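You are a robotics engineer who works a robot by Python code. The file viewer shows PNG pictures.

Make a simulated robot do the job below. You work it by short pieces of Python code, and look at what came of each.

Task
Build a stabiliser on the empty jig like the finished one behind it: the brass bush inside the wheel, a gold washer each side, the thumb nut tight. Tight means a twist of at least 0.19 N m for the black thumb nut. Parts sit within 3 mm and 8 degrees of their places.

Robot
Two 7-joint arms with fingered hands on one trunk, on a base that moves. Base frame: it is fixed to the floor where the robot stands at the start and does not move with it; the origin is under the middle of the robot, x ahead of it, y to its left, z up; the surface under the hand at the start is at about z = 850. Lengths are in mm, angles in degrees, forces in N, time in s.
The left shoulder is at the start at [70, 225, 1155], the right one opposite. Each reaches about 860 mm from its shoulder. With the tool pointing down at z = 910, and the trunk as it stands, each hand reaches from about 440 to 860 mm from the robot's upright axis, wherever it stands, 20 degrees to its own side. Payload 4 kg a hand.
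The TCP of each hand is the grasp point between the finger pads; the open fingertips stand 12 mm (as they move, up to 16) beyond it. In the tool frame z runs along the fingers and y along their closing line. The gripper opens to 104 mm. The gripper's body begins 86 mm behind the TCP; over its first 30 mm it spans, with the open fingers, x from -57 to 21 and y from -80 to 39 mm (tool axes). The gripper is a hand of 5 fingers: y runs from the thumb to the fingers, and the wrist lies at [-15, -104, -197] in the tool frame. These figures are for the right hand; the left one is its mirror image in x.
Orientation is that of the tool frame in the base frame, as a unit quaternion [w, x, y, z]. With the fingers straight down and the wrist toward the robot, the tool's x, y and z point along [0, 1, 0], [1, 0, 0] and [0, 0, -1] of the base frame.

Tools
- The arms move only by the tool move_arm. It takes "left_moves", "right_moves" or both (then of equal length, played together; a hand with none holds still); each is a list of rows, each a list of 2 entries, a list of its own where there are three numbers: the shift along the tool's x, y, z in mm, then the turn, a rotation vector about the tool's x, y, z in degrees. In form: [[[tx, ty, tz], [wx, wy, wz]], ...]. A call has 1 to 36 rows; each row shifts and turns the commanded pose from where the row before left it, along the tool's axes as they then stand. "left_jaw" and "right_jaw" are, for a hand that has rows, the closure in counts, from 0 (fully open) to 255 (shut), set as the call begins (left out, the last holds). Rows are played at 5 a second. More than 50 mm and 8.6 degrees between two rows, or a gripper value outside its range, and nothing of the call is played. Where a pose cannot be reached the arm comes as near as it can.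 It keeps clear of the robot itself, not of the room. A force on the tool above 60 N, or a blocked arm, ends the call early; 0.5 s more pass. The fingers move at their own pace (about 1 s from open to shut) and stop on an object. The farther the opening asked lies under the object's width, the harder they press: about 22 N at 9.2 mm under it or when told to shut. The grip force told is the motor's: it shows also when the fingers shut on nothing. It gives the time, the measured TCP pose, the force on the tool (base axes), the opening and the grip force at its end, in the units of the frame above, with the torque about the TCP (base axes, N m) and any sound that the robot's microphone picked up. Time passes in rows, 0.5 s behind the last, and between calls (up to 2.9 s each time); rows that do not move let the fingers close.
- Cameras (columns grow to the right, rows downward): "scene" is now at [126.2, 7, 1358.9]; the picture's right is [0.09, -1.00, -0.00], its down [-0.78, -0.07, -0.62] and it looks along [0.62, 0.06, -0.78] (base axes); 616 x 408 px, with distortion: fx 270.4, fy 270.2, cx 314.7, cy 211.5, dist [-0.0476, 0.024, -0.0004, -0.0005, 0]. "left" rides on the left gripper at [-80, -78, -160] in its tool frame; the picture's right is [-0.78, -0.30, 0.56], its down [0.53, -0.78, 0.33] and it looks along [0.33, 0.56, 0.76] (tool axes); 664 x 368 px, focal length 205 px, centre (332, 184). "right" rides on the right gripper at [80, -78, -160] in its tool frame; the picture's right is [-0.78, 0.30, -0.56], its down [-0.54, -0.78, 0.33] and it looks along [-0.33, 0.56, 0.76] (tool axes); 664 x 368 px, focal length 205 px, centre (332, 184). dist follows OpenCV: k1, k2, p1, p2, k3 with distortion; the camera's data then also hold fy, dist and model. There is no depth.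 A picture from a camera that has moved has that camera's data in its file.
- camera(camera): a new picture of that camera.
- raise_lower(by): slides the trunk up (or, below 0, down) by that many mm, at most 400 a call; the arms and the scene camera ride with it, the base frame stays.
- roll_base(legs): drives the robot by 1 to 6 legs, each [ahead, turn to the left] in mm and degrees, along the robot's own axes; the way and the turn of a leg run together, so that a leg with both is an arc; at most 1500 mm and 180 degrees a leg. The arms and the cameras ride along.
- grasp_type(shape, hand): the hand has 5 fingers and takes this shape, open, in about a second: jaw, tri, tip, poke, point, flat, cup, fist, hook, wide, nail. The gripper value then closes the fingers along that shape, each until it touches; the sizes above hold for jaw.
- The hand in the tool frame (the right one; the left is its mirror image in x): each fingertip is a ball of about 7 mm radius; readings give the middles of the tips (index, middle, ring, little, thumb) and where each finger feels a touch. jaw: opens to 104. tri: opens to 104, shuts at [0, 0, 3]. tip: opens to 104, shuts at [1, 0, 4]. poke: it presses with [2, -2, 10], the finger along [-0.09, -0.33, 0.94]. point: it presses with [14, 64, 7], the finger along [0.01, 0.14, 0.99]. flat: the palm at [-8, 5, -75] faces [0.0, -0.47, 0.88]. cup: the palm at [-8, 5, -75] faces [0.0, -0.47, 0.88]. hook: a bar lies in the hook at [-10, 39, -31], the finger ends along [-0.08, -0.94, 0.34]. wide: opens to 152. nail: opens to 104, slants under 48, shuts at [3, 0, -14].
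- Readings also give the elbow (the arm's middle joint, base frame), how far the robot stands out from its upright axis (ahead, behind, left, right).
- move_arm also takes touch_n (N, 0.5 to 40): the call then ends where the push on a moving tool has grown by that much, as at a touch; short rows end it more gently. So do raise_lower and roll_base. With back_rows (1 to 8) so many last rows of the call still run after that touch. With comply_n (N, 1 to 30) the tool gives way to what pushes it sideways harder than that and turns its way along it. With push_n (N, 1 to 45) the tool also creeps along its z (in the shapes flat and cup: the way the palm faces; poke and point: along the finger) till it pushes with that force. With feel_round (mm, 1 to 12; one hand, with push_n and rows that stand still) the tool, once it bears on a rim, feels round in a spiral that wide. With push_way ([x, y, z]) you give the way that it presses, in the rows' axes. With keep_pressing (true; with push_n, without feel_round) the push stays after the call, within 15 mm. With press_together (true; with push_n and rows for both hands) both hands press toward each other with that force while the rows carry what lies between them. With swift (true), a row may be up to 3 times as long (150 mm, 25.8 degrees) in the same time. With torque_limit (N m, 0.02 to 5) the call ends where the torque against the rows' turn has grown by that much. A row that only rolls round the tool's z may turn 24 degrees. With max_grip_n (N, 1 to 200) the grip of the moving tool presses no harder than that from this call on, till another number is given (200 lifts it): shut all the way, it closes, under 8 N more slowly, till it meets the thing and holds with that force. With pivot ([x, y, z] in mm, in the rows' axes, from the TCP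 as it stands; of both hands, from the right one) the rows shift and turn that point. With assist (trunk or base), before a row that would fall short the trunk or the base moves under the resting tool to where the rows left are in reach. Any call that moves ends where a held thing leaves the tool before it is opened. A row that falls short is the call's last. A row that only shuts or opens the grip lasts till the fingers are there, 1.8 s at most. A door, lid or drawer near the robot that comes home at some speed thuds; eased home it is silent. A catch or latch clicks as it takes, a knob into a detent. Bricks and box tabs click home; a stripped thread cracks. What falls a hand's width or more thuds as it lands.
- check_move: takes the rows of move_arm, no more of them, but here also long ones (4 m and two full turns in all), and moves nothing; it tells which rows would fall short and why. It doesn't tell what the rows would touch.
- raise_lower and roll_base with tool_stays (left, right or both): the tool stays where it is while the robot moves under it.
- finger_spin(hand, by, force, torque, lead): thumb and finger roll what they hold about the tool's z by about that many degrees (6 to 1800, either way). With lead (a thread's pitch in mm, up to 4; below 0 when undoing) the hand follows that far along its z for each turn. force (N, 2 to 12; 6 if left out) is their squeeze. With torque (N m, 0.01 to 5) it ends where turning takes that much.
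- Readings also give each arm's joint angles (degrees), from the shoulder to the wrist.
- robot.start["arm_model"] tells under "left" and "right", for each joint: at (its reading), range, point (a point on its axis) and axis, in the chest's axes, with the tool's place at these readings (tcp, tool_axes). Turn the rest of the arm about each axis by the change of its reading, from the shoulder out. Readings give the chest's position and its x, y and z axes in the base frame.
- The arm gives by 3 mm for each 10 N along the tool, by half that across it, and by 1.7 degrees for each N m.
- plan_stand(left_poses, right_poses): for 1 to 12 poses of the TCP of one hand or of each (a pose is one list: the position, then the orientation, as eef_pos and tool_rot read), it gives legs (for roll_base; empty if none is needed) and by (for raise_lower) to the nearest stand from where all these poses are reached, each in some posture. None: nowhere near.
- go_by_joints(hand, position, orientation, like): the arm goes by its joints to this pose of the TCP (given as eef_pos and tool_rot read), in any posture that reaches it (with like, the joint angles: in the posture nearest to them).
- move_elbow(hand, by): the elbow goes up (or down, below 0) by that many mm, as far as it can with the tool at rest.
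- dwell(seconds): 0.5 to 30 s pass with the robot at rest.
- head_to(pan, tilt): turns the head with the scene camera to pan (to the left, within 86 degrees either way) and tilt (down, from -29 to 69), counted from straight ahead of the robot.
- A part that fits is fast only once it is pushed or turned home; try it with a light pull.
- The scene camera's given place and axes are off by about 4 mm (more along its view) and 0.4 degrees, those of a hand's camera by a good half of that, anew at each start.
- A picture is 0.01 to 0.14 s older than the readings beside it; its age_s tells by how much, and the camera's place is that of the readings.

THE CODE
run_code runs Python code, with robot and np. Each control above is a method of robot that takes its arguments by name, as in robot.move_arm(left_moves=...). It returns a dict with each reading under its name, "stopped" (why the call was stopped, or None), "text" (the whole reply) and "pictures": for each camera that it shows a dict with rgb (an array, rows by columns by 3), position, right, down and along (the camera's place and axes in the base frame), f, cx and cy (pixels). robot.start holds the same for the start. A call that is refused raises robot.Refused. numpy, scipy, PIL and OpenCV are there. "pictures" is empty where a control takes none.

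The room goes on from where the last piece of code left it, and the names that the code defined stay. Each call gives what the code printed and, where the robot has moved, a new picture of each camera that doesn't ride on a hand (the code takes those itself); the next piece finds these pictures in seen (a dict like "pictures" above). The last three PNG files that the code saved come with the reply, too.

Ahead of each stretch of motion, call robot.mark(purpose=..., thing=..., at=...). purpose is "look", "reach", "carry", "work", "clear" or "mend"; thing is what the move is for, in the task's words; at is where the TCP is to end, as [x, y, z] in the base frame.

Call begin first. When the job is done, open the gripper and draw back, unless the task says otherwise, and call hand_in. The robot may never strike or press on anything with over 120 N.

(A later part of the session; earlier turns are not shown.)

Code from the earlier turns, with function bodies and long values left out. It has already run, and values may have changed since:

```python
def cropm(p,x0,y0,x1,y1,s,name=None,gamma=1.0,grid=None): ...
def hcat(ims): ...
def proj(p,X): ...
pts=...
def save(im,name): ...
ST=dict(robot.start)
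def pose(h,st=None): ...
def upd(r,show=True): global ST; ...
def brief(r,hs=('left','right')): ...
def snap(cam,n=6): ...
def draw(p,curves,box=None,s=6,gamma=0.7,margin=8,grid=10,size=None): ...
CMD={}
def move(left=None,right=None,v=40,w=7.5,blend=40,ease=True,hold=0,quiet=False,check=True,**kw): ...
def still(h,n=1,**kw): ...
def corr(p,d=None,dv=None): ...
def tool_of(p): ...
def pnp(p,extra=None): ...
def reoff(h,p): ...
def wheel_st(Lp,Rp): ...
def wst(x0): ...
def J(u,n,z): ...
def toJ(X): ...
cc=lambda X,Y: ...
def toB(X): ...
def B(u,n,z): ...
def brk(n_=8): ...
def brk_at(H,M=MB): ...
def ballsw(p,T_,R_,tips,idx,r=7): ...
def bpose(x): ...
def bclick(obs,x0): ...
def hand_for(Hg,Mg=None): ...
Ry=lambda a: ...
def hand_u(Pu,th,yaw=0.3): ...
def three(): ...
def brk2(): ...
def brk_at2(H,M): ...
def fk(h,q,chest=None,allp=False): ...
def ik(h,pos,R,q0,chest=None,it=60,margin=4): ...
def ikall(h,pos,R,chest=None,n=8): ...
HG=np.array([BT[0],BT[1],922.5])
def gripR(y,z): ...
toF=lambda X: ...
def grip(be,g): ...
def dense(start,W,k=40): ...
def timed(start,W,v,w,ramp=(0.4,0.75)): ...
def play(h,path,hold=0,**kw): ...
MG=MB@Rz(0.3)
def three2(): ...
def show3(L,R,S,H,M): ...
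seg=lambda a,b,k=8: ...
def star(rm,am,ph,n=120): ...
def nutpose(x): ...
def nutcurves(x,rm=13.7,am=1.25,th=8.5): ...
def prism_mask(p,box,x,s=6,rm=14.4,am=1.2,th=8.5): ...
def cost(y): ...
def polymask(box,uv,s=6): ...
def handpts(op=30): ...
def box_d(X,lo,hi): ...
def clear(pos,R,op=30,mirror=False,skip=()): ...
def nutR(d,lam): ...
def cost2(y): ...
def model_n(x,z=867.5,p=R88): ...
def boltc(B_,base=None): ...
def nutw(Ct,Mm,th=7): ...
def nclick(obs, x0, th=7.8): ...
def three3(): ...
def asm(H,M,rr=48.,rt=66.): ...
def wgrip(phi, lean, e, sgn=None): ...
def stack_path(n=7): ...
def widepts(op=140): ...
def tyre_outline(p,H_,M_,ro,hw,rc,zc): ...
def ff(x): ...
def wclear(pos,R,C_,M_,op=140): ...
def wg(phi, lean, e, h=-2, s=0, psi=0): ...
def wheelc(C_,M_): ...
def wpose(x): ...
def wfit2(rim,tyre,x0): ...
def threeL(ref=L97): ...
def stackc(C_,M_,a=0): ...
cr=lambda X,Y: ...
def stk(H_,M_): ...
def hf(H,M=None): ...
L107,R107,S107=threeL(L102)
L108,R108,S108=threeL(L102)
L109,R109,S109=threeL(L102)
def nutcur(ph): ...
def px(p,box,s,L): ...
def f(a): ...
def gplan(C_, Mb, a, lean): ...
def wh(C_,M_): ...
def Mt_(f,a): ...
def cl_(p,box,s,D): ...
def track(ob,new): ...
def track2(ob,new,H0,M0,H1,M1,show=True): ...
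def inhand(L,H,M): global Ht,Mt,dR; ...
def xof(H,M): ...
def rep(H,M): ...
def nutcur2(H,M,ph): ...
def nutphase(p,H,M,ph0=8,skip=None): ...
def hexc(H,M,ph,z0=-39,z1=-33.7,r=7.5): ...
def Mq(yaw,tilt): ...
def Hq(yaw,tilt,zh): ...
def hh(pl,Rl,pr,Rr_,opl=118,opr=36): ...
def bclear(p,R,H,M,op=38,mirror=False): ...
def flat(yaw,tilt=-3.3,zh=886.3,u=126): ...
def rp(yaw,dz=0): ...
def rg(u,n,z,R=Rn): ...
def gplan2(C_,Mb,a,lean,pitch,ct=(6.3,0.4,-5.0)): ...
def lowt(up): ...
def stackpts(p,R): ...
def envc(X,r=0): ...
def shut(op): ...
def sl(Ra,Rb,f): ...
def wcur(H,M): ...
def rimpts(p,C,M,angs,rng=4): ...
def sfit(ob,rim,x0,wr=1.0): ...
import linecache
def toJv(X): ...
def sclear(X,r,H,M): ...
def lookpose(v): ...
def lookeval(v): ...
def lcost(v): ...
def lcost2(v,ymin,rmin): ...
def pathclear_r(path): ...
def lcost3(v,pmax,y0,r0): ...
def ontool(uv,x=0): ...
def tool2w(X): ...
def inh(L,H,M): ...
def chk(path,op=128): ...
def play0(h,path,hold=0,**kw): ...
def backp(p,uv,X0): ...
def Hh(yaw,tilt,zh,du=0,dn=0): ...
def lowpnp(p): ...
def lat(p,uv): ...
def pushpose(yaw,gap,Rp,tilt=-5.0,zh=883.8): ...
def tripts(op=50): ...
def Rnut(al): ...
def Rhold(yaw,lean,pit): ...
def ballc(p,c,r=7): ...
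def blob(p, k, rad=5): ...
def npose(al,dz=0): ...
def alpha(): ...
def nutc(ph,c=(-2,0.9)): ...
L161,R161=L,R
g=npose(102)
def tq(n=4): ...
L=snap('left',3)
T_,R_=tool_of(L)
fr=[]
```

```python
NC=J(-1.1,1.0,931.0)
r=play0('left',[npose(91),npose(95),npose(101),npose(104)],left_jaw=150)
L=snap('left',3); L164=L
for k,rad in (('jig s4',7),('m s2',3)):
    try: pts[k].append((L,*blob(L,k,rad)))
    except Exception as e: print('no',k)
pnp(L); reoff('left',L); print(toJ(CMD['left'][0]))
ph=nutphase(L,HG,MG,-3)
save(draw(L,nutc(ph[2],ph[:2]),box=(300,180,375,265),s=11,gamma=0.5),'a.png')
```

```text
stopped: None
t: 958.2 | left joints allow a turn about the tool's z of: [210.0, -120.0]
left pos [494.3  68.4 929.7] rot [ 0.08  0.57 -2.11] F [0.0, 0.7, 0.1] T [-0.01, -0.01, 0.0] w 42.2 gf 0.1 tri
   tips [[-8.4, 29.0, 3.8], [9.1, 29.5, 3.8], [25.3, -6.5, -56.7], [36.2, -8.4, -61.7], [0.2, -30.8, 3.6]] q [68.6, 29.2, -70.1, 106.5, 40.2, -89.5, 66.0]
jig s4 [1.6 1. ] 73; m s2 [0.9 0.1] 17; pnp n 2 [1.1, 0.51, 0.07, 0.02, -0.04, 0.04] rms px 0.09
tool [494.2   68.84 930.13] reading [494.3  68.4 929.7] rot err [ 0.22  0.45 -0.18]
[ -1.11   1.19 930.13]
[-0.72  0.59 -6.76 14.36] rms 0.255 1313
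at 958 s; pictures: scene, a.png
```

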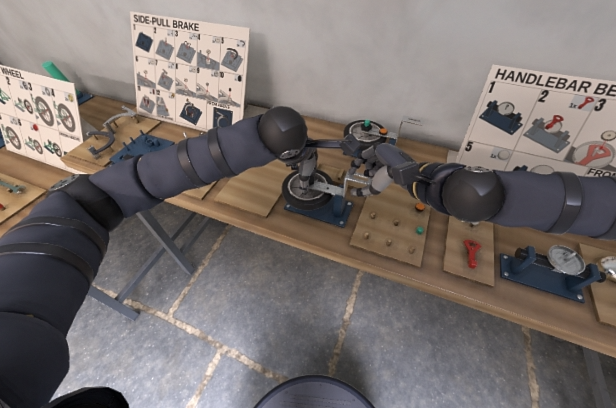

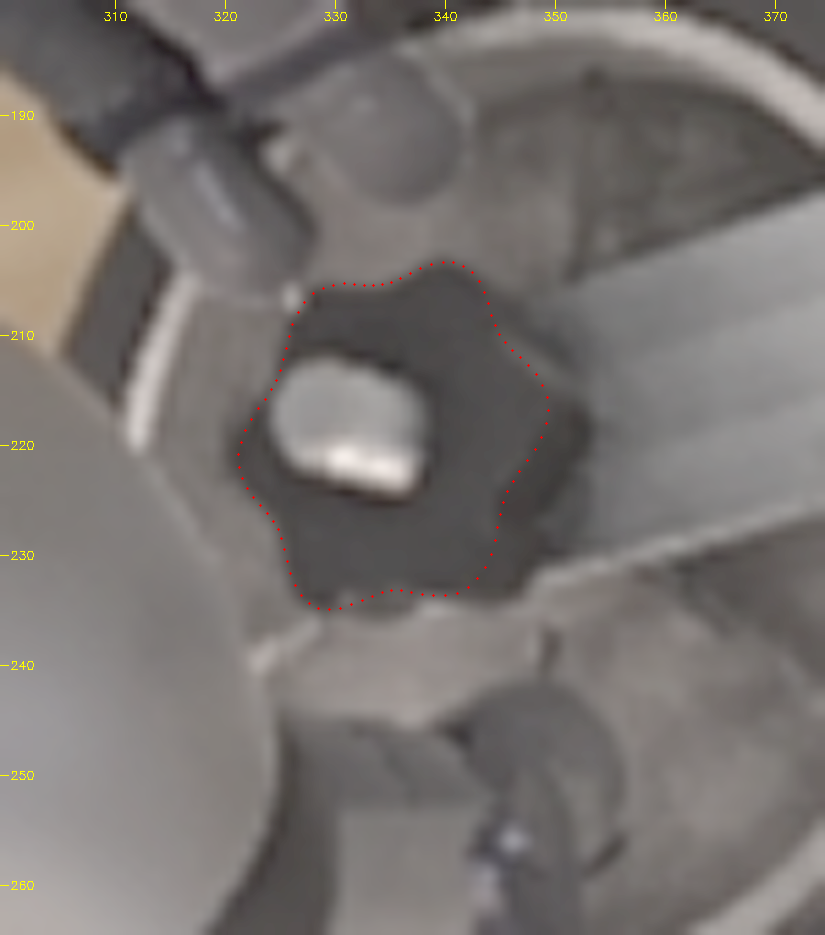

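```python
NC=J(-0.8,0.7,931.0); g=npose(104)
r=play0('left',[g],hold=3,left_jaw=255,max_grip_n=9)
def probe(n=3):
    for i in range(n):
        r=upd(robot.dwell(seconds=0.5)); print(ST['t'],'T',ST['left_ft_torque'],'F',ST['left_force'],ST.get('left_mean force'),'w',ST['left_grip_width'],ST['left_grip_force'],ST['left_eef_pos'],[ST['left_fingertips'][j] for j in (0,1,4)],[l for l in r['text'].split('\n') if 'touch' in l or 'sound' in l])
probe(2)
L=snap('left',2); L165=L
save(cropm(L,300,180,375,265,11,None,0.5,10),'a.png')
```

```text
stopped: None
t: 959.5 | left joints allow a turn about the tool's z of: [210.0, -120.0]
left pos [493.5  69.3 931.1] rot [ 0.08  0.57 -2.11] F [-1.0, -1.4, -0.1] T [-0.01, -0.04, 0.01] w 24.7 gf 6.1 tri
   tips [[-8.9, 19.1, 3.8], [8.8, 17.9, 4.0], [25.3, -6.5, -57.6], [36.9, -7.1, -63.7], [0.5, -21.7, 3.2]] q [68.7, 29.2, -70.0, 106.7, 40.4, -89.6, 65.9]
    left_mean force: [-0.03, -0.2, 0.17]
    left_touch: [[-6.3, 13.7, 4.2], [5.6, 12.3, 4.4], -, -, [-0.4, -16.1, 3.3]]
960.0 T [-0.01, -0.02, 0.02] F [-0.2, 0.7, 0.3] [-0.14, -0.25, 0.26] w 24.8 6.3 [493.3, 69.3, 931.1] [[-9.3, 18.8, 4.9], [9.3, 17.8, 3.5], [0.5, -21.7, 3.2]] ['left_touch: [[-6.8, 14.9, 4.6], [6.5, 12.9, 4.3], -, -, [-1.2, -17.3, 3.7]]']
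960.5 T [-0.01, 0.0, -0.03] F [0.5, -0.9, 0.4] [-0.06, 0.54, 0.02] w 24.7 6.9 [493.5, 69.3, 931.2] [[-9.3, 18.8, 4.9], [9.2, 18.1, 4.3], [0.5, -21.7, 3.2]] ['left_touch: [[-6.7, 15.1, 4.6], [6.3, 12.6, 4.2], -, -, [-1.1, -16.0, 3.5]]']
at 961 s; pictures: scene, a.png
```

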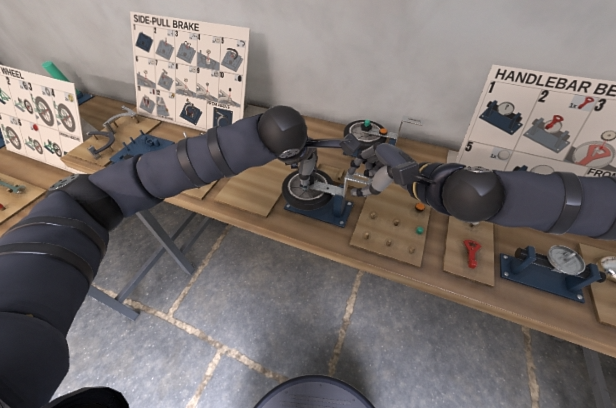

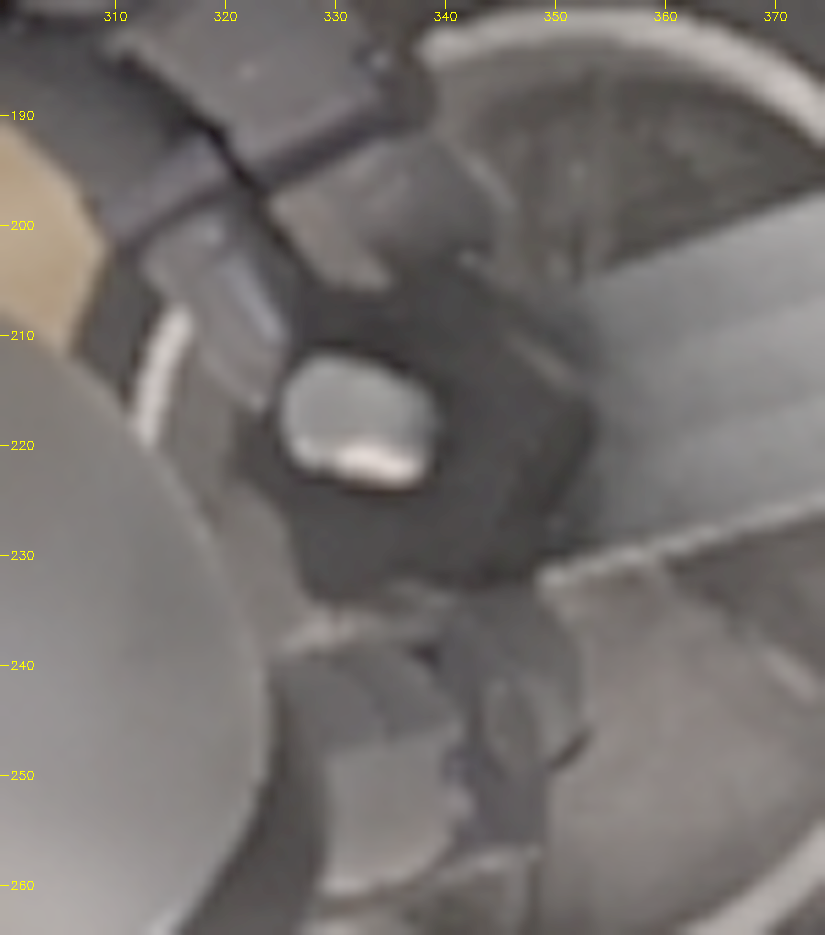

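```python
r=still('left',3,left_jaw=255,max_grip_n=15)
probe(2)
```

```text
stopped: None
t: 961.3 | left joints allow a turn about the tool's z of: [210.0, -120.0]
left pos [493.7  69.5 931.1] rot [ 0.08  0.57 -2.11] F [1.1, 0.3, 0.3] T [0.01, -0.01, -0.01] w 23.4 gf 10.6 tri
   tips [[-10.1, 18.0, 2.8], [7.9, 16.9, 4.1], [25.0, -4.7, -65.4], [37.6, -5.3, -69.7], [-0.3, -21.1, 2.8]] q [68.7, 29.2, -70.0, 106.7, 40.3, -89.6, 65.9]
    left_mean force: [0.14, 0.04, -0.16]
    left_touch: [[-8.1, 13.8, 4.4], [6.0, 12.6, 4.2], -, -, [-0.3, -16.0, 2.7]]
961.8 T [0.0, 0.0, 0.01] F [-0.6, 0.0, 1.2] [0.5, 0.01, 0.08] w 23.4 11.1 [493.7, 69.5, 931.1] [[-10.1, 18.0, 2.8], [7.9, 16.9, 4.1], [-0.3, -21.1, 2.8]] ['left_touch: [[-8.1, 13.5, 3.7], [6.4, 11.8, 3.9], -, -, [-1.3, -16.1, 3.4]]']
962.3 T [-0.02, -0.04, 0.02] F [0.0, -0.1, -0.5] [0.09, -0.08, -0.05] w 23.4 10.6 [493.6, 69.5, 931.1] [[-10.1, 18.0, 2.8], [7.9, 16.9, 4.1], [-0.3, -21.1, 2.8]] ['left_touch: [[-7.5, 13.9, 4.5], [5.9, 12.3, 3.7], -, -, [-1.4, -15.9, 2.9]]']
at 962 s; pictures: scene
```

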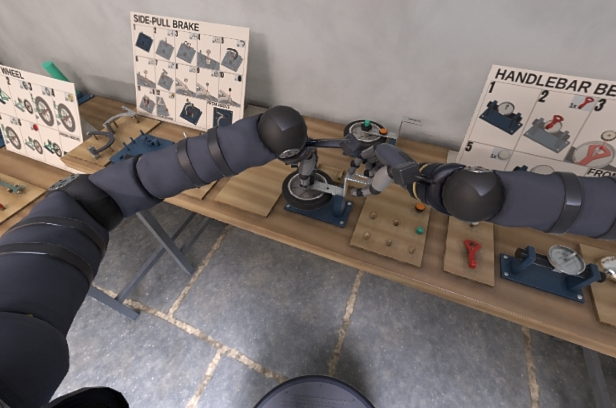

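```python
r=play0('left',[npose(a_) for a_ in (103,101,99,97,95,93,92)])
probe(3)
L=snap('left',3); L166=L
for k,rad in (('jig s4',7),('m s2',3)):
    try: pts[k].append((L,*blob(L,k,rad)))
    except Exception as e: print('no',k)
pnp(L); T_,R_=tool_of(L); print('tool',toJ(T_))
save(hcat([draw(L,nutc(p_,(-0.8,0.7)),box=(310,190,365,250),s=8,gamma=0.45) for p_ in (-7,-13,-19)]),'a.png')
```

```text
stopped: None
t: 964.2 | left joints allow a turn about the tool's z of: [200.0, -140.0]
left pos [493.   67.6 933.7] rot [  0.16   0.   -14.38] F [0.9, -0.7, 5.2] T [0.02, -0.32, 0.14] w 18.3 gf 11.4 tri
   tips [[-9.4, 14.9, 4.2], [8.6, 13.1, 2.7], [24.7, -4.1, -66.0], [38.8, -5.6, -70.9], [-1.3, -16.9, 1.5]] q [68.5, 32.2, -69.2, 107.2, 44.8, -81.7, 54.0]
965.2 T [0.02, 0.01, 0.04] F [1.2, -0.6, 2.8] [1.32, -0.97, 4.53] w 16.2 14.5 [493.1, 67.9, 933.3] [[-9.4, 14.9, 4.2], [9.1, 13.0, 3.3], [-1.7, -16.9, 2.5]] []
966.1 T [0.06, -0.27, 0.14] F [2.6, -1.4, 4.5] [1.84, -0.25, 3.94] w 15.4 15.2 [493.1, 68.0, 933.2] [[-9.7, 14.4, 4.5], [9.1, 13.0, 3.3], [-1.7, -16.9, 2.5]] ['left_touch: [[-8.2, 13.5, 3.8], [8.6, 12.7, 2.8], -, -, [-1.9, -15.9, 3.4]]']
967.1 T [0.04, -0.28, 0.11] F [2.1, -1.1, 5.5] [1.22, -0.52, 4.28] w 15.4 15.8 [493.1, 68.1, 933.2] [[-9.7, 14.4, 4.5], [9.1, 13.0, 3.3], [-1.7, -16.9, 2.5]] ['left_touch: [[-8.9, 12.6, 4.5], [8.1, 12.6, 3.0], -, -, [-2.5, -15.8, 2.3]]']
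jig s4 [0.9 0.5] 68; m s2 [ 0.1 -0. ] 16; pnp n 2 [0.71, 0.1, -0.21, 0.01, -0.01, -0.0] rms px 0.09
tool [ -0.49  -0.35 933.78]
at 970 s; pictures: scene, a.png
```

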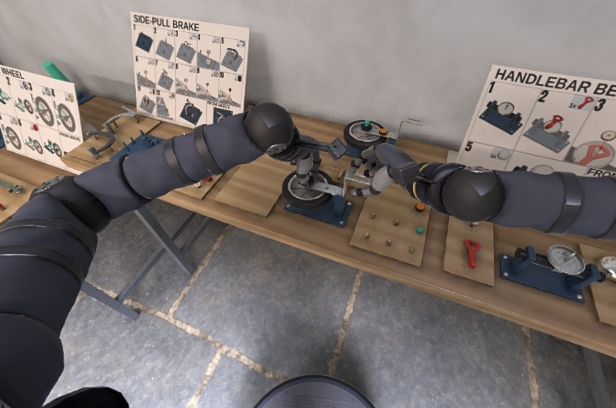

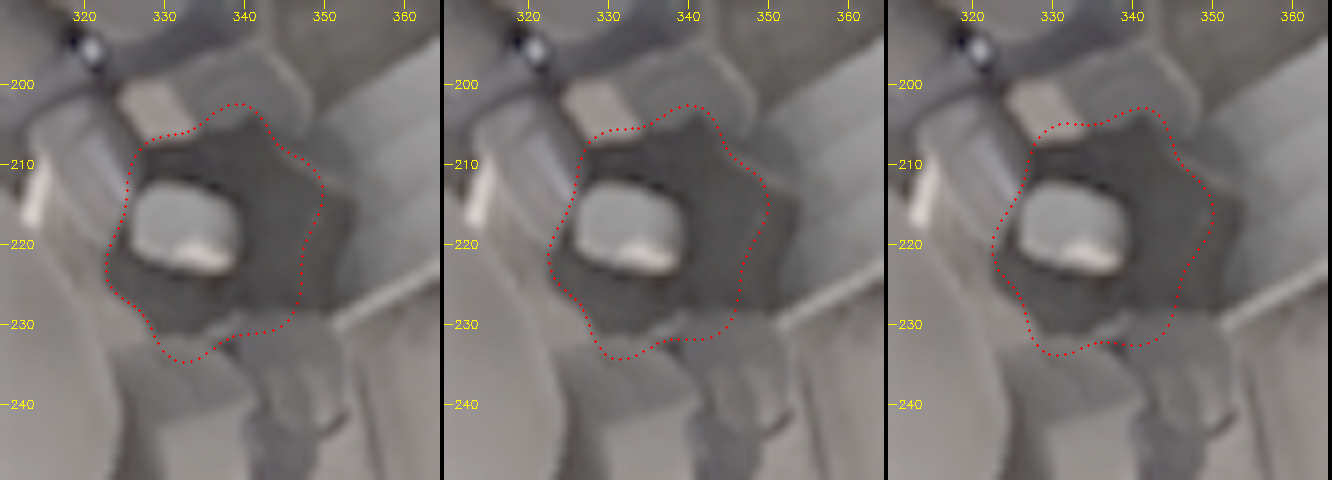

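```python
r=play0('left',[npose(a_) for a_ in (94,97,99)])
probe(2)
def nutc2(ph): return [HG+(star(14.2,1.2,ph,90)+[0,0,10.5])@MG.T]
save(hcat([draw(p,nutc2(8),box=(305,185,370,260),s=7,gamma=0.45) for p in (L107,L108,L109)]),'a.png')
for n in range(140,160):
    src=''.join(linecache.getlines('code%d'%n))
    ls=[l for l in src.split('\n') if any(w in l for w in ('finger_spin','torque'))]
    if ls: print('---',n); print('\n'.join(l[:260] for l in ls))
```

```text
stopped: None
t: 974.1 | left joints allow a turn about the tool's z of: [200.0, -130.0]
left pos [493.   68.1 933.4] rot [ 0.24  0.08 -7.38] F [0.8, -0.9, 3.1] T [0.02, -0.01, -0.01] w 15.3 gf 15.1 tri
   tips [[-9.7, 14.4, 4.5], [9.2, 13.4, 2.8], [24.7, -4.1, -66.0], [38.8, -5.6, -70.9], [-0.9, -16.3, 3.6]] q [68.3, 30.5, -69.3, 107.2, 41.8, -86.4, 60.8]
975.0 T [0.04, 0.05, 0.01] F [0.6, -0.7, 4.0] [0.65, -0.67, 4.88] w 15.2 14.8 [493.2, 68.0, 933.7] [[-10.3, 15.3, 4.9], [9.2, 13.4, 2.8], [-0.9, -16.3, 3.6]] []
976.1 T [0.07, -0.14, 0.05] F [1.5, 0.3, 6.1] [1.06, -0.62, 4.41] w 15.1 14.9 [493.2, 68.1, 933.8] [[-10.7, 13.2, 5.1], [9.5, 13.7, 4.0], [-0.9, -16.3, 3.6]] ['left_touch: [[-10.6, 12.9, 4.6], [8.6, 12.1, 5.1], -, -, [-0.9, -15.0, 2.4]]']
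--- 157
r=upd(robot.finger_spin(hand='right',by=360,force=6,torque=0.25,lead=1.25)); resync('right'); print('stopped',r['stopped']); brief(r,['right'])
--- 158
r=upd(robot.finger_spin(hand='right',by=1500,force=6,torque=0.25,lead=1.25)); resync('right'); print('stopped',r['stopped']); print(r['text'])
at 977 s; pictures: scene, a.png
```

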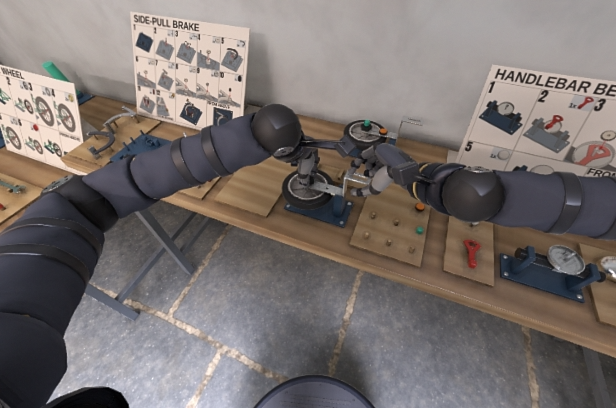

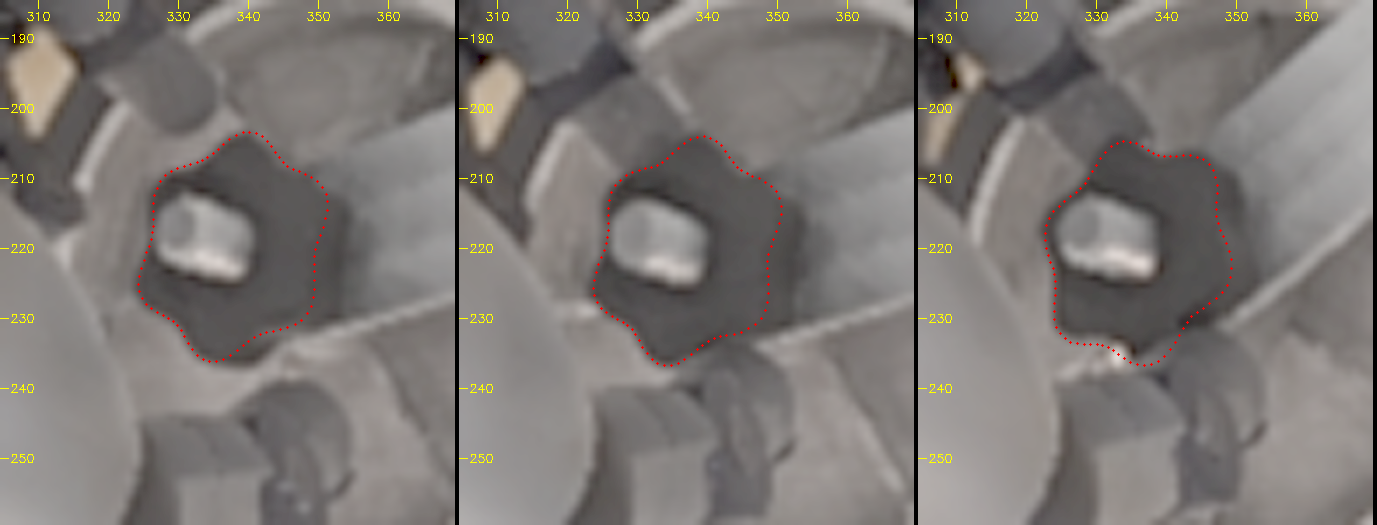

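```python
r=still('left',2,left_jaw=140)
r=play0('left',timed(CMD['left'],[npose(104,22)],8,4,ramp=(0.4,0.8)))
assert not r['stopped'] and ST['left_eef_pos'][2]>947
r=upd(robot.grasp_type(shape='tip',hand='left')); brief(r,['left'])
L=snap('left',3); L167=L
for k,rad in (('jig s4',7),('m s2',3)):
    try: pts[k].append((L,*blob(L,k,rad)))
    except Exception as e: print('no',k)
pnp(L); reoff('left',L); print(toJ(CMD['left'][0]))
ph=nutphase(L,HG,MG,-7)
R=snap('right',3); R167=R
save(hcat([draw(L,nutc(ph[2],ph[:2]),box=(320,195,375,255),s=10,gamma=0.5),draw(L,wcur(HG,MG),box=(300,160,480,300),s=4)]),'a.png'); save(draw(R,wcur(HG,MG),box=(215,160,380,280),s=7),'b.png')
```

```text
stopped: None
t: 981.9 | left joints allow a turn about the tool's z of: [200.0, -130.0]
left pos [493.3  68.1 933.5] rot [ 0.16  0.32 -7.54] F [0.5, -0.2, -0.6] T [0.0, -0.02, -0.02] w 46.4 gf 0.1 tri
   tips [[-7.2, 30.8, 4.5], [8.0, 30.7, 3.8], [24.8, -6.5, -55.1], [36.9, -8.9, -61.9], [0.5, -31.3, 2.8]] q [68.4, 30.5, -69.2, 107.1, 42.0, -86.5, 60.7]
    left_mean force: [0.17, 0.1, 0.74]
stopped: None
t: 983.1 | left joints allow a turn about the tool's z of: [210.0, -140.0]
left pos [493.4  69.4 955.3] rot [-0.08  0.41 -2.43] F [0.2, -0.1, 0.7] T [-0.03, 0.02, -0.02] w 46.4 gf 0.0 tri
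   tips [[-7.2, 30.8, 4.5], [8.0, 30.7, 3.8], [24.8, -6.5, -55.1], [36.9, -8.9, -61.9], [0.5, -31.3, 2.8]] q [70.2, 28.9, -67.9, 107.3, 42.2, -91.8, 64.9]
t: 984.0
left pos [493.4  69.2 955.2] rot [-0.08  0.24 -2.59] F [0.6, 1.3, 0.7] T [-0.03, -0.04, 0.0] w 90.4 gf 0.0 tip
   tips [[-0.9, 56.5, 1.6], [9.6, -3.5, -42.5], [24.8, -6.5, -55.1], [36.9, -8.9, -61.9], [-0.7, -58.9, 2.5]] q [70.1, 28.9, -68.0, 107.3, 42.1, -91.7, 64.8]
jig s4 [0.5 1.2] 64; m s2 [-0.1  0.4] 17; pnp n 2 [1.0, -0.23, -0.2, -0.01, -0.02, -0.02] rms px 0.11
tool [493.07  68.48 954.28] reading [493.4  69.2 955.2] rot err [-0.05  0.26 -0.58]
[ -0.46   0.2  954.28]
[-1.06  0.75 -3.73 14.5 ] rms 0.27 1434
at 989 s; pictures: scene, a.png, b.png
```

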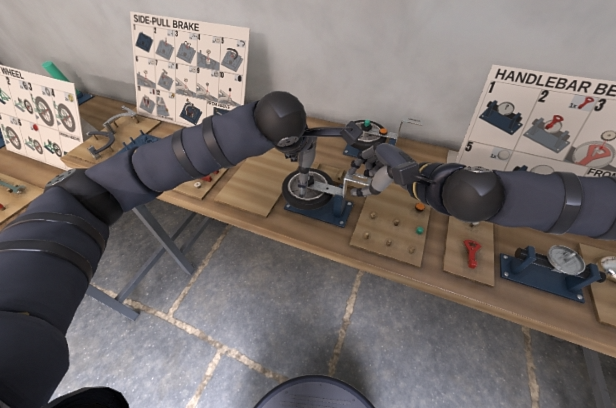

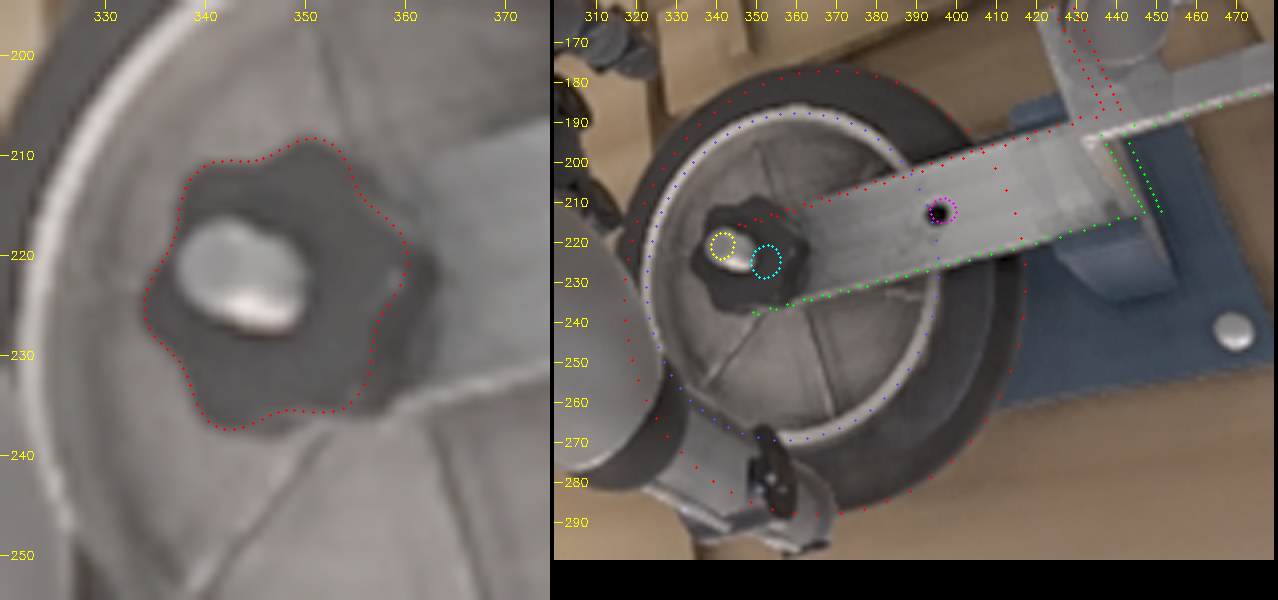

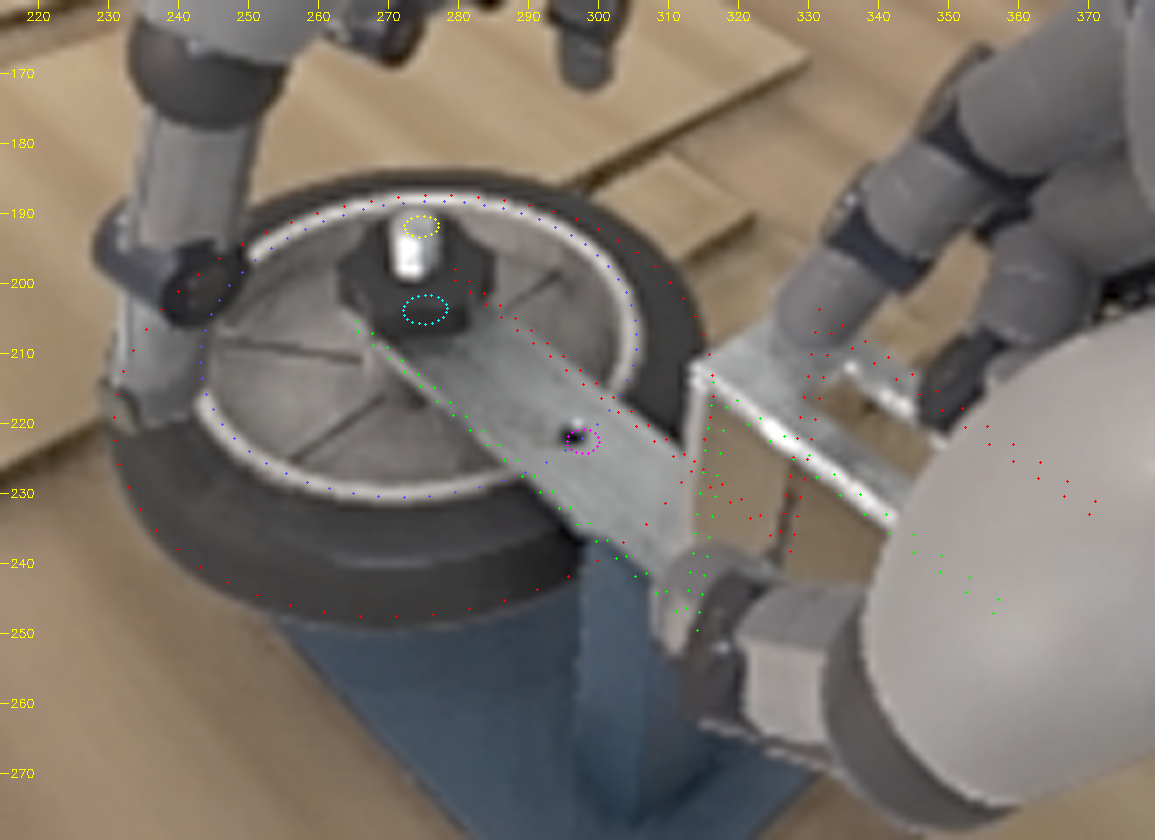

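```python
import inspect
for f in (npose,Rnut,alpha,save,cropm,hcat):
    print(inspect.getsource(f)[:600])
L,R,S=snap('left'),snap('right'),snap('scene')
from PIL import Image
def up(a,k): return np.array(Image.fromarray(a).resize((a.shape[1]*k,a.shape[0]*k),Image.LANCZOS))
Image.fromarray(up(L['rgb'].astype(np.uint8),2)).save('/tmp/a_L.png')
Image.fromarray(up(R['rgb'].astype(np.uint8),2)).save('/tmp/a_R.png')
Image.fromarray(up(S['rgb'].astype(np.uint8),2)).save('/tmp/a_S.png')
print(ST['left_fingertips'],ST['right_fingertips'],pose('left')[0],pose('right')[0],alpha())
```

```text
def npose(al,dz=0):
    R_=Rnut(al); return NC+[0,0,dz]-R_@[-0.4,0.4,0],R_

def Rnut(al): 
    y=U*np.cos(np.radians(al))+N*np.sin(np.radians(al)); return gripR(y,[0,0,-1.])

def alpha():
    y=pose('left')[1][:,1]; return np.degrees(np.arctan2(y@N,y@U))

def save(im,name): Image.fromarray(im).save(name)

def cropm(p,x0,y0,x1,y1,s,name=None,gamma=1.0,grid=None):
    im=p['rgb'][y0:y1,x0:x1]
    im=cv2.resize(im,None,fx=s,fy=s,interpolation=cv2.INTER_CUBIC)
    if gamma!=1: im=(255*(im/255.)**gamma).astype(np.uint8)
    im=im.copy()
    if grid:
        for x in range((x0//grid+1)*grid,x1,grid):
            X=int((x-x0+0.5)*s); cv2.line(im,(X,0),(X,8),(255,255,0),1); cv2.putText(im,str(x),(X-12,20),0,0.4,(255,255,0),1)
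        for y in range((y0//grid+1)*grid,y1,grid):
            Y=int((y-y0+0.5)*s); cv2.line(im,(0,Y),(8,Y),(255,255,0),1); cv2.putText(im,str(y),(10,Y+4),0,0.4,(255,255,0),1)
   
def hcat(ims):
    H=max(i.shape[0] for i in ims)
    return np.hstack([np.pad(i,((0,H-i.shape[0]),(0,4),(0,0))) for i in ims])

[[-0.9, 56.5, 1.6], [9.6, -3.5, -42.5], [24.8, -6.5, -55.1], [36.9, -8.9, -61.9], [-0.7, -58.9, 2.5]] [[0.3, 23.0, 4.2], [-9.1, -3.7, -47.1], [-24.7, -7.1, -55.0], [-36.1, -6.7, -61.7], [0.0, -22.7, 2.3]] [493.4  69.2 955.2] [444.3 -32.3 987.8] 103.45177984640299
at 1003 s; pictures: a_L.png, a_R.png, a_S.png
```

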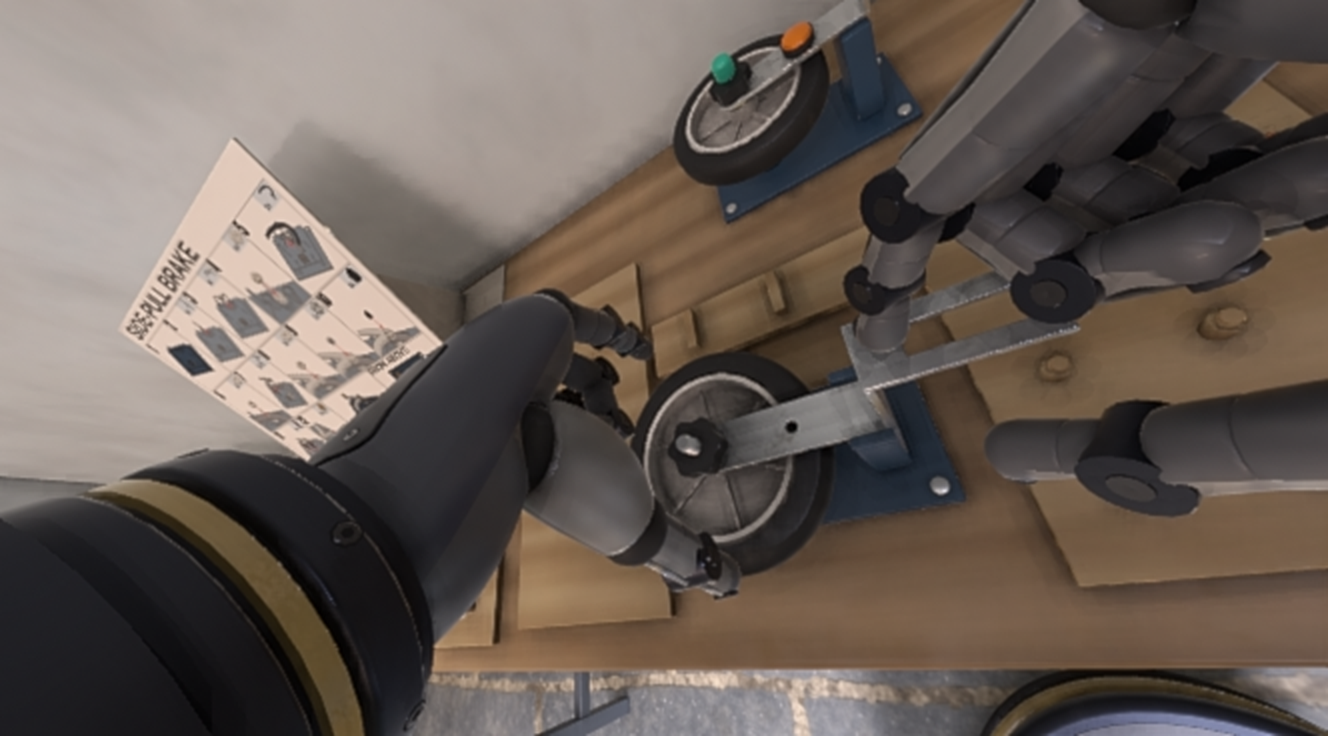

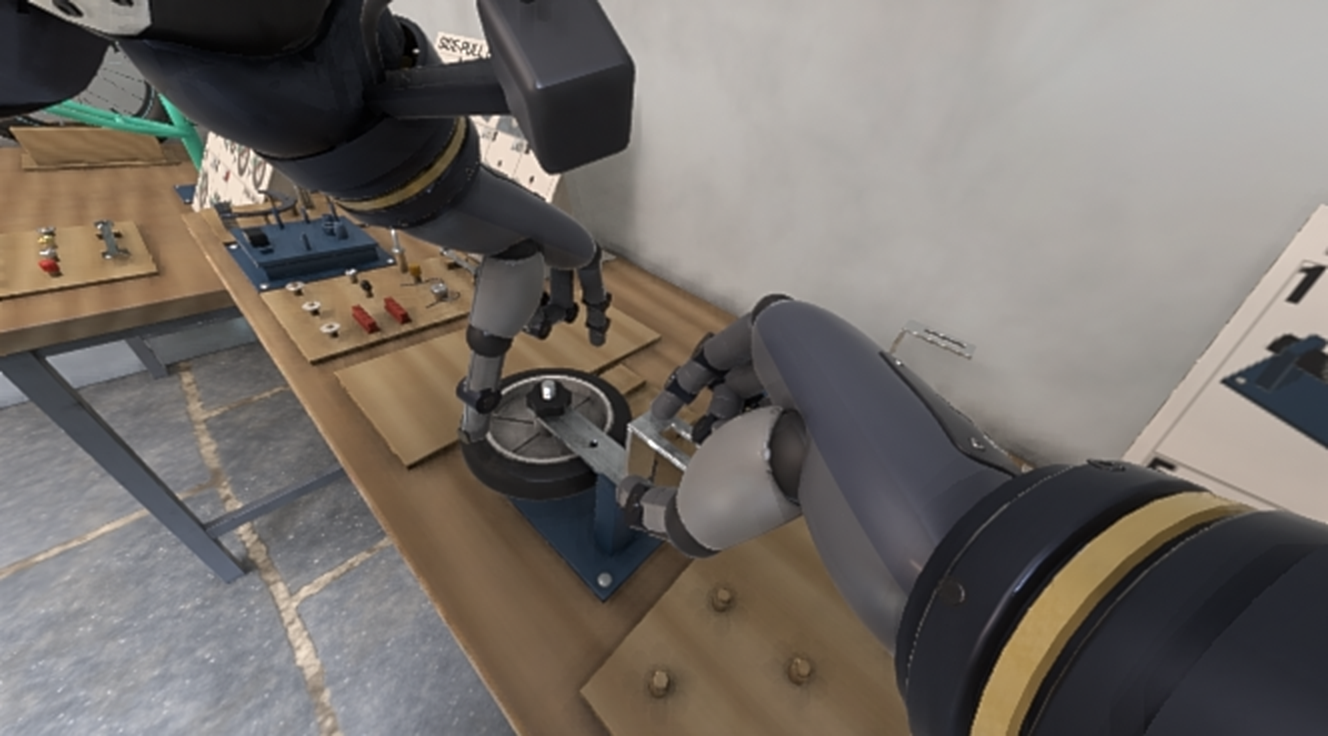

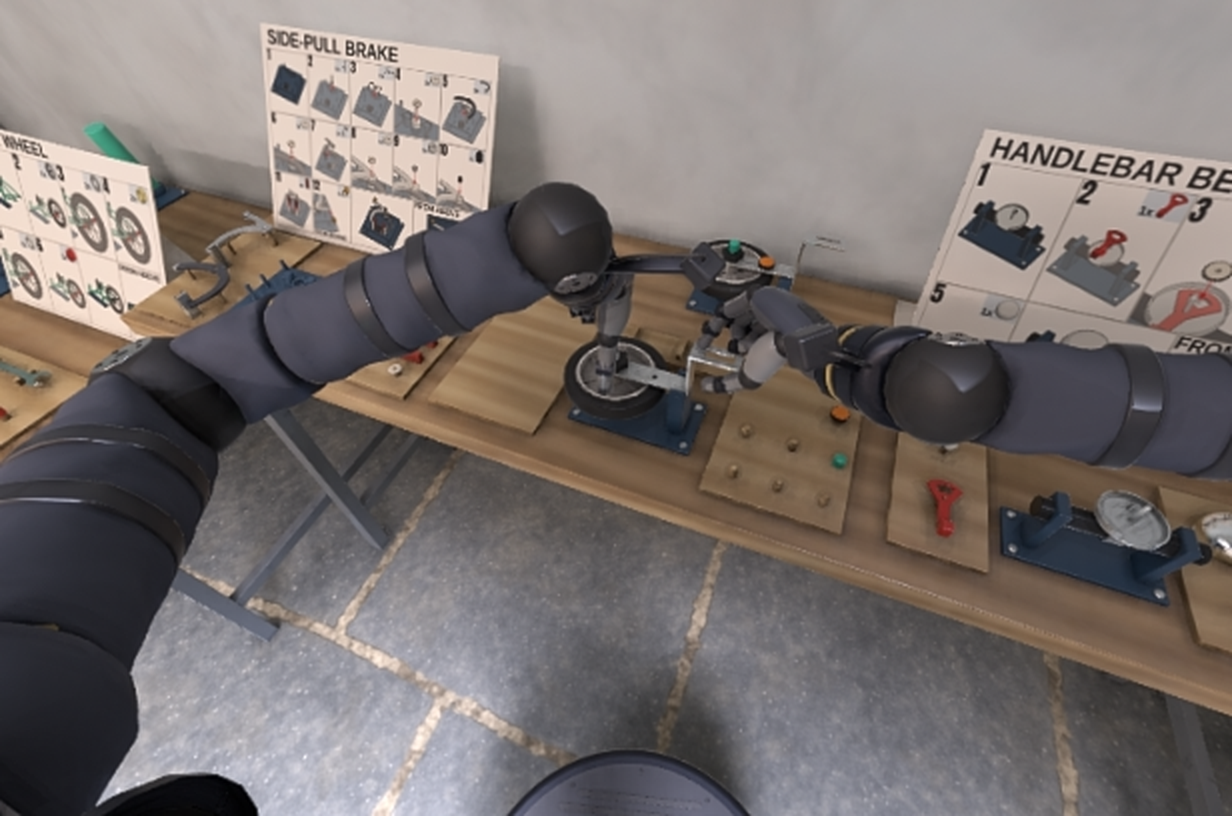

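```python
def pn_L():
    L=snap('left')
    pts.setdefault('jig s4',[]); 
    for k,rad in (('jig s4',7),('m s2',3)):
        pts[k].append((L,*blob(L,k,rad)))
    pnp(L); return L
L168=pn_L(); T_,R_=tool_of(L168); print(toJv(T_) if False else T_, CMD['left'][0], pose('left')[0])
```

```text
jig s4 [0.5 1.2] 64; m s2 [-0.1  0.4] 17; pnp n 2 [1.01, -0.23, -0.24, -0.01, -0.01, -0.02] rms px 0.12
[493.08  68.48 954.23] [493.07  68.48 954.28] [493.4  69.2 955.2]
at 1009 s; pictures: none, as the robot has not moved
```

```python
NC=J(-0.9,0.75,931)
def tpose(al,z):
    R_=Rnut(al); p=NC-R_@np.array([-0.3,-0.3,0]); p[2]=z; return p,R_
tgt=tpose(104,932.5)
robot.mark(purpose='reach',thing='black thumb nut',at=tgt[0].round(1).tolist())
r=move(left=[tgt],v=4.5,left_jaw=140,touch_n=6,hold=2)
L169=pn_L(); print(tool_of(L169)[0],tgt[0])
R169=snap('right')
c=proj(corr(L169),NC)[0].astype(int); c2=proj(R169,NC)[0].astype(int)
save(hcat([cropm(L169,c[0]-60,c[1]-60,c[0]+60,c[1]+60,6,gamma=0.6),cropm(R169,c2[0]-40,c2[1]-40,c2[0]+40,c2[1]+40,9,gamma=0.6)]),'/tmp/a_L.png')
```

```text
stopped: None
t: 1011.9 | left joints allow a turn about the tool's z of: [210.0, -120.0]
left pos [493.4  68.3 933.2] rot [-0.08  0.24 -2.59] F [0.4, -0.2, -0.5] T [-0.02, -0.02, -0.01] w 47.0 gf 0.1 tip
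   tips [[0.0, 29.4, 4.1], [9.2, -3.1, -46.9], [24.8, -6.5, -55.1], [36.9, -8.9, -61.9], [-0.3, -32.7, 2.7]] q [68.0, 29.2, -69.0, 107.0, 39.9, -89.8, 65.2]
    left_mean force: [-0.33, -0.08, 0.01]
   meas-cmd [-0.63 -0.75  0.7 ]
jig s4 [0.6 0.8] 71; m s2 [0.1 0.3] 18; pnp n 2 [0.65, -0.02, -0.04, -0.0, -0.02, -0.01] rms px 0.05
[493.35  68.66 932.73] [494.03  69.05 932.5 ]
at 1012 s; pictures: scene, a_L.png
```

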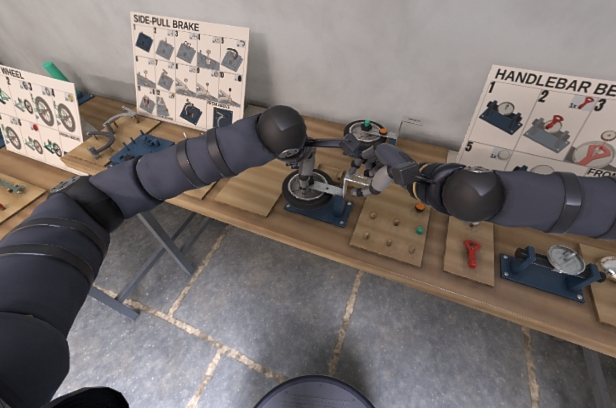

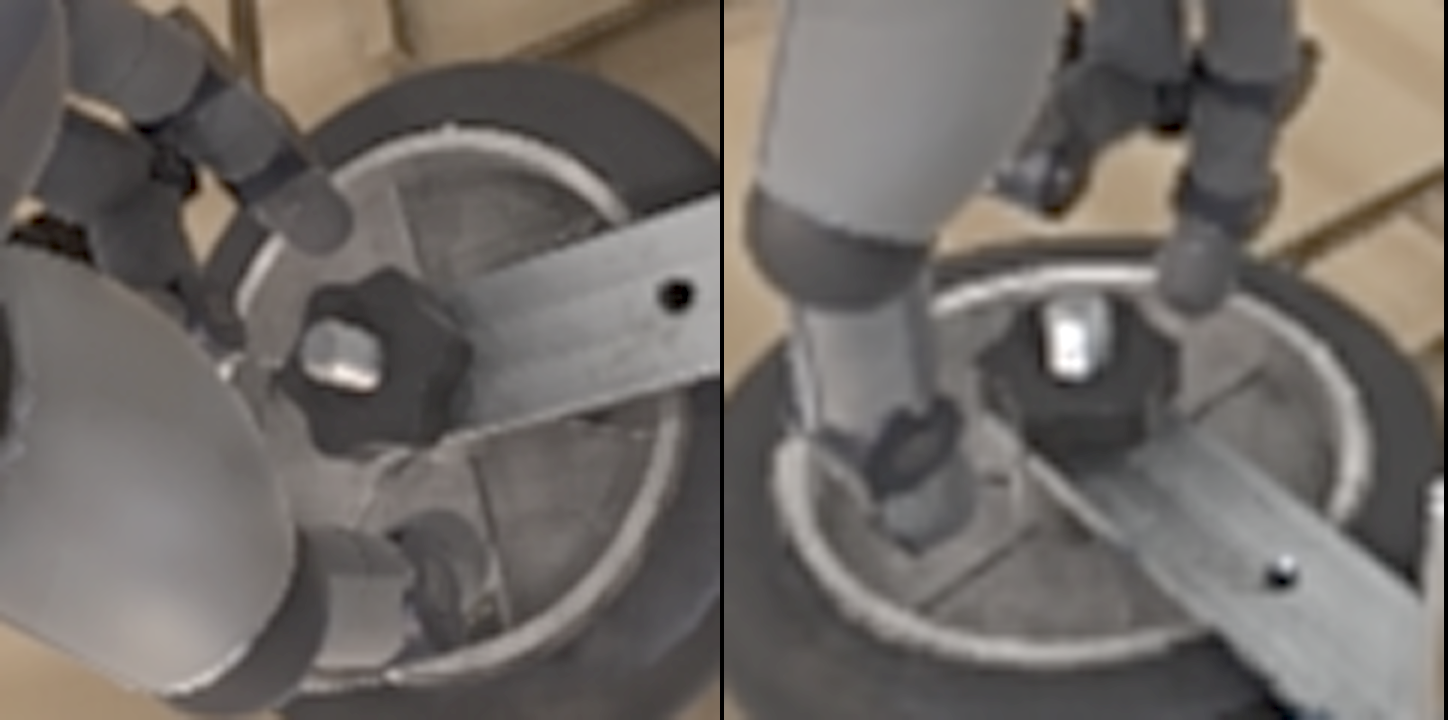

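```python
p,R_=CMD['left']; 
r=play0('left',[(p+R_@np.array([0.2,1.6,0]),R_)],hold=1)
robot.mark(purpose='work',thing='black thumb nut',at=CMD['left'][0].round(1).tolist())
r=still('left',6,left_jaw=255,max_grip_n=12)
probe(3)
L170=pn_L(); print(tool_of(L170)[0],CMD['left'][0])
R170=snap('right')
def look(L,R,name='/tmp/a_L.png'):
    c=proj(corr(L),NC)[0].astype(int); c2=proj(R,NC)[0].astype(int)
    save(hcat([cropm(L,c[0]-60,c[1]-60,c[0]+60,c[1]+60,6,gamma=0.6),cropm(R,c2[0]-40,c2[1]-40,c2[0]+40,c2[1]+40,9,gamma=0.6)]),name)
look(L170,R170)
```

```text
stopped: None
t: 1012.6 | left joints allow a turn about the tool's z of: [210.0, -120.0]
left pos [494.9  70.9 933.5] rot [-0.08  0.24 -2.59] F [-0.1, -0.2, 0.2] T [0.05, -0.01, 0.03] w 47.0 gf 0.1 tip
   tips [[0.0, 29.4, 4.1], [9.2, -3.1, -46.9], [24.8, -6.5, -55.1], [36.9, -8.9, -61.9], [-0.3, -32.7, 2.7]] q [67.9, 29.2, -69.0, 106.6, 39.9, -89.5, 64.9]
stopped: None
t: 1015.1 | left joints allow a turn about the tool's z of: [210.0, -120.0]
left pos [494.9  69.6 934.5] rot [-0.08  0.24 -2.43] F [1.8, 0.0, 2.0] T [0.02, -0.03, -0.01] w 21.3 gf 11.7 tip
   tips [[-1.3, 14.4, 4.1], [8.1, -1.5, -55.9], [23.9, -5.9, -63.8], [37.2, -7.5, -69.2], [-0.7, -19.4, 1.7]] q [68.0, 29.2, -69.0, 106.6, 40.0, -89.6, 64.9]
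    left_mean force: [0.36, -0.07, 1.31]
1016.1 T [0.0, 0.01, 0.04] F [0.9, 0.1, 0.8] [1.0, -0.05, 2.72] w 20.5 11.5 [494.9, 69.6, 934.7] [[-0.3, 13.8, 4.4], [7.4, -3.3, -59.1], [-0.7, -19.4, 1.7]] ['left_touch: [[-0.2, 13.6, 4.3], -, -, -, [0.0, -18.2, 2.0]]']
1017.2 T [0.04, 0.01, 0.02] F [0.8, 0.0, 1.9] [0.57, 0.01, 3.03] w 20.5 11.8 [494.8, 69.7, 934.7] [[-0.3, 13.8, 4.4], [7.4, -3.3, -59.1], [-1.4, -19.8, 1.8]] ['left_touch: [[-0.1, 12.7, 3.6], -, -, -, [-1.4, -18.4, 1.9]]']
1018.2 T [-0.02, -0.07, 0.02] F [0.1, 0.0, 6.3] [0.78, -0.14, 2.77] w 20.4 11.5 [494.9, 69.6, 934.6] [[-0.3, 13.8, 4.4], [7.4, -3.3, -59.1], [-1.4, -19.8, 1.8]] ['left_touch: [[0.2, 12.7, 4.2], -, -, -, [-0.8, -17.2, 2.2]]']
jig s4 [ 1.2 -0.8] 74; m s2 [ 0.3 -0.8] 18; pnp n 2 [-0.03, 0.99, -0.32, 0.03, 0.02, -0.0] rms px 0.08
[495.18  69.68 933.57] [495.64  69.19 932.5 ]
at 1022 s; pictures: scene, a_L.png
```

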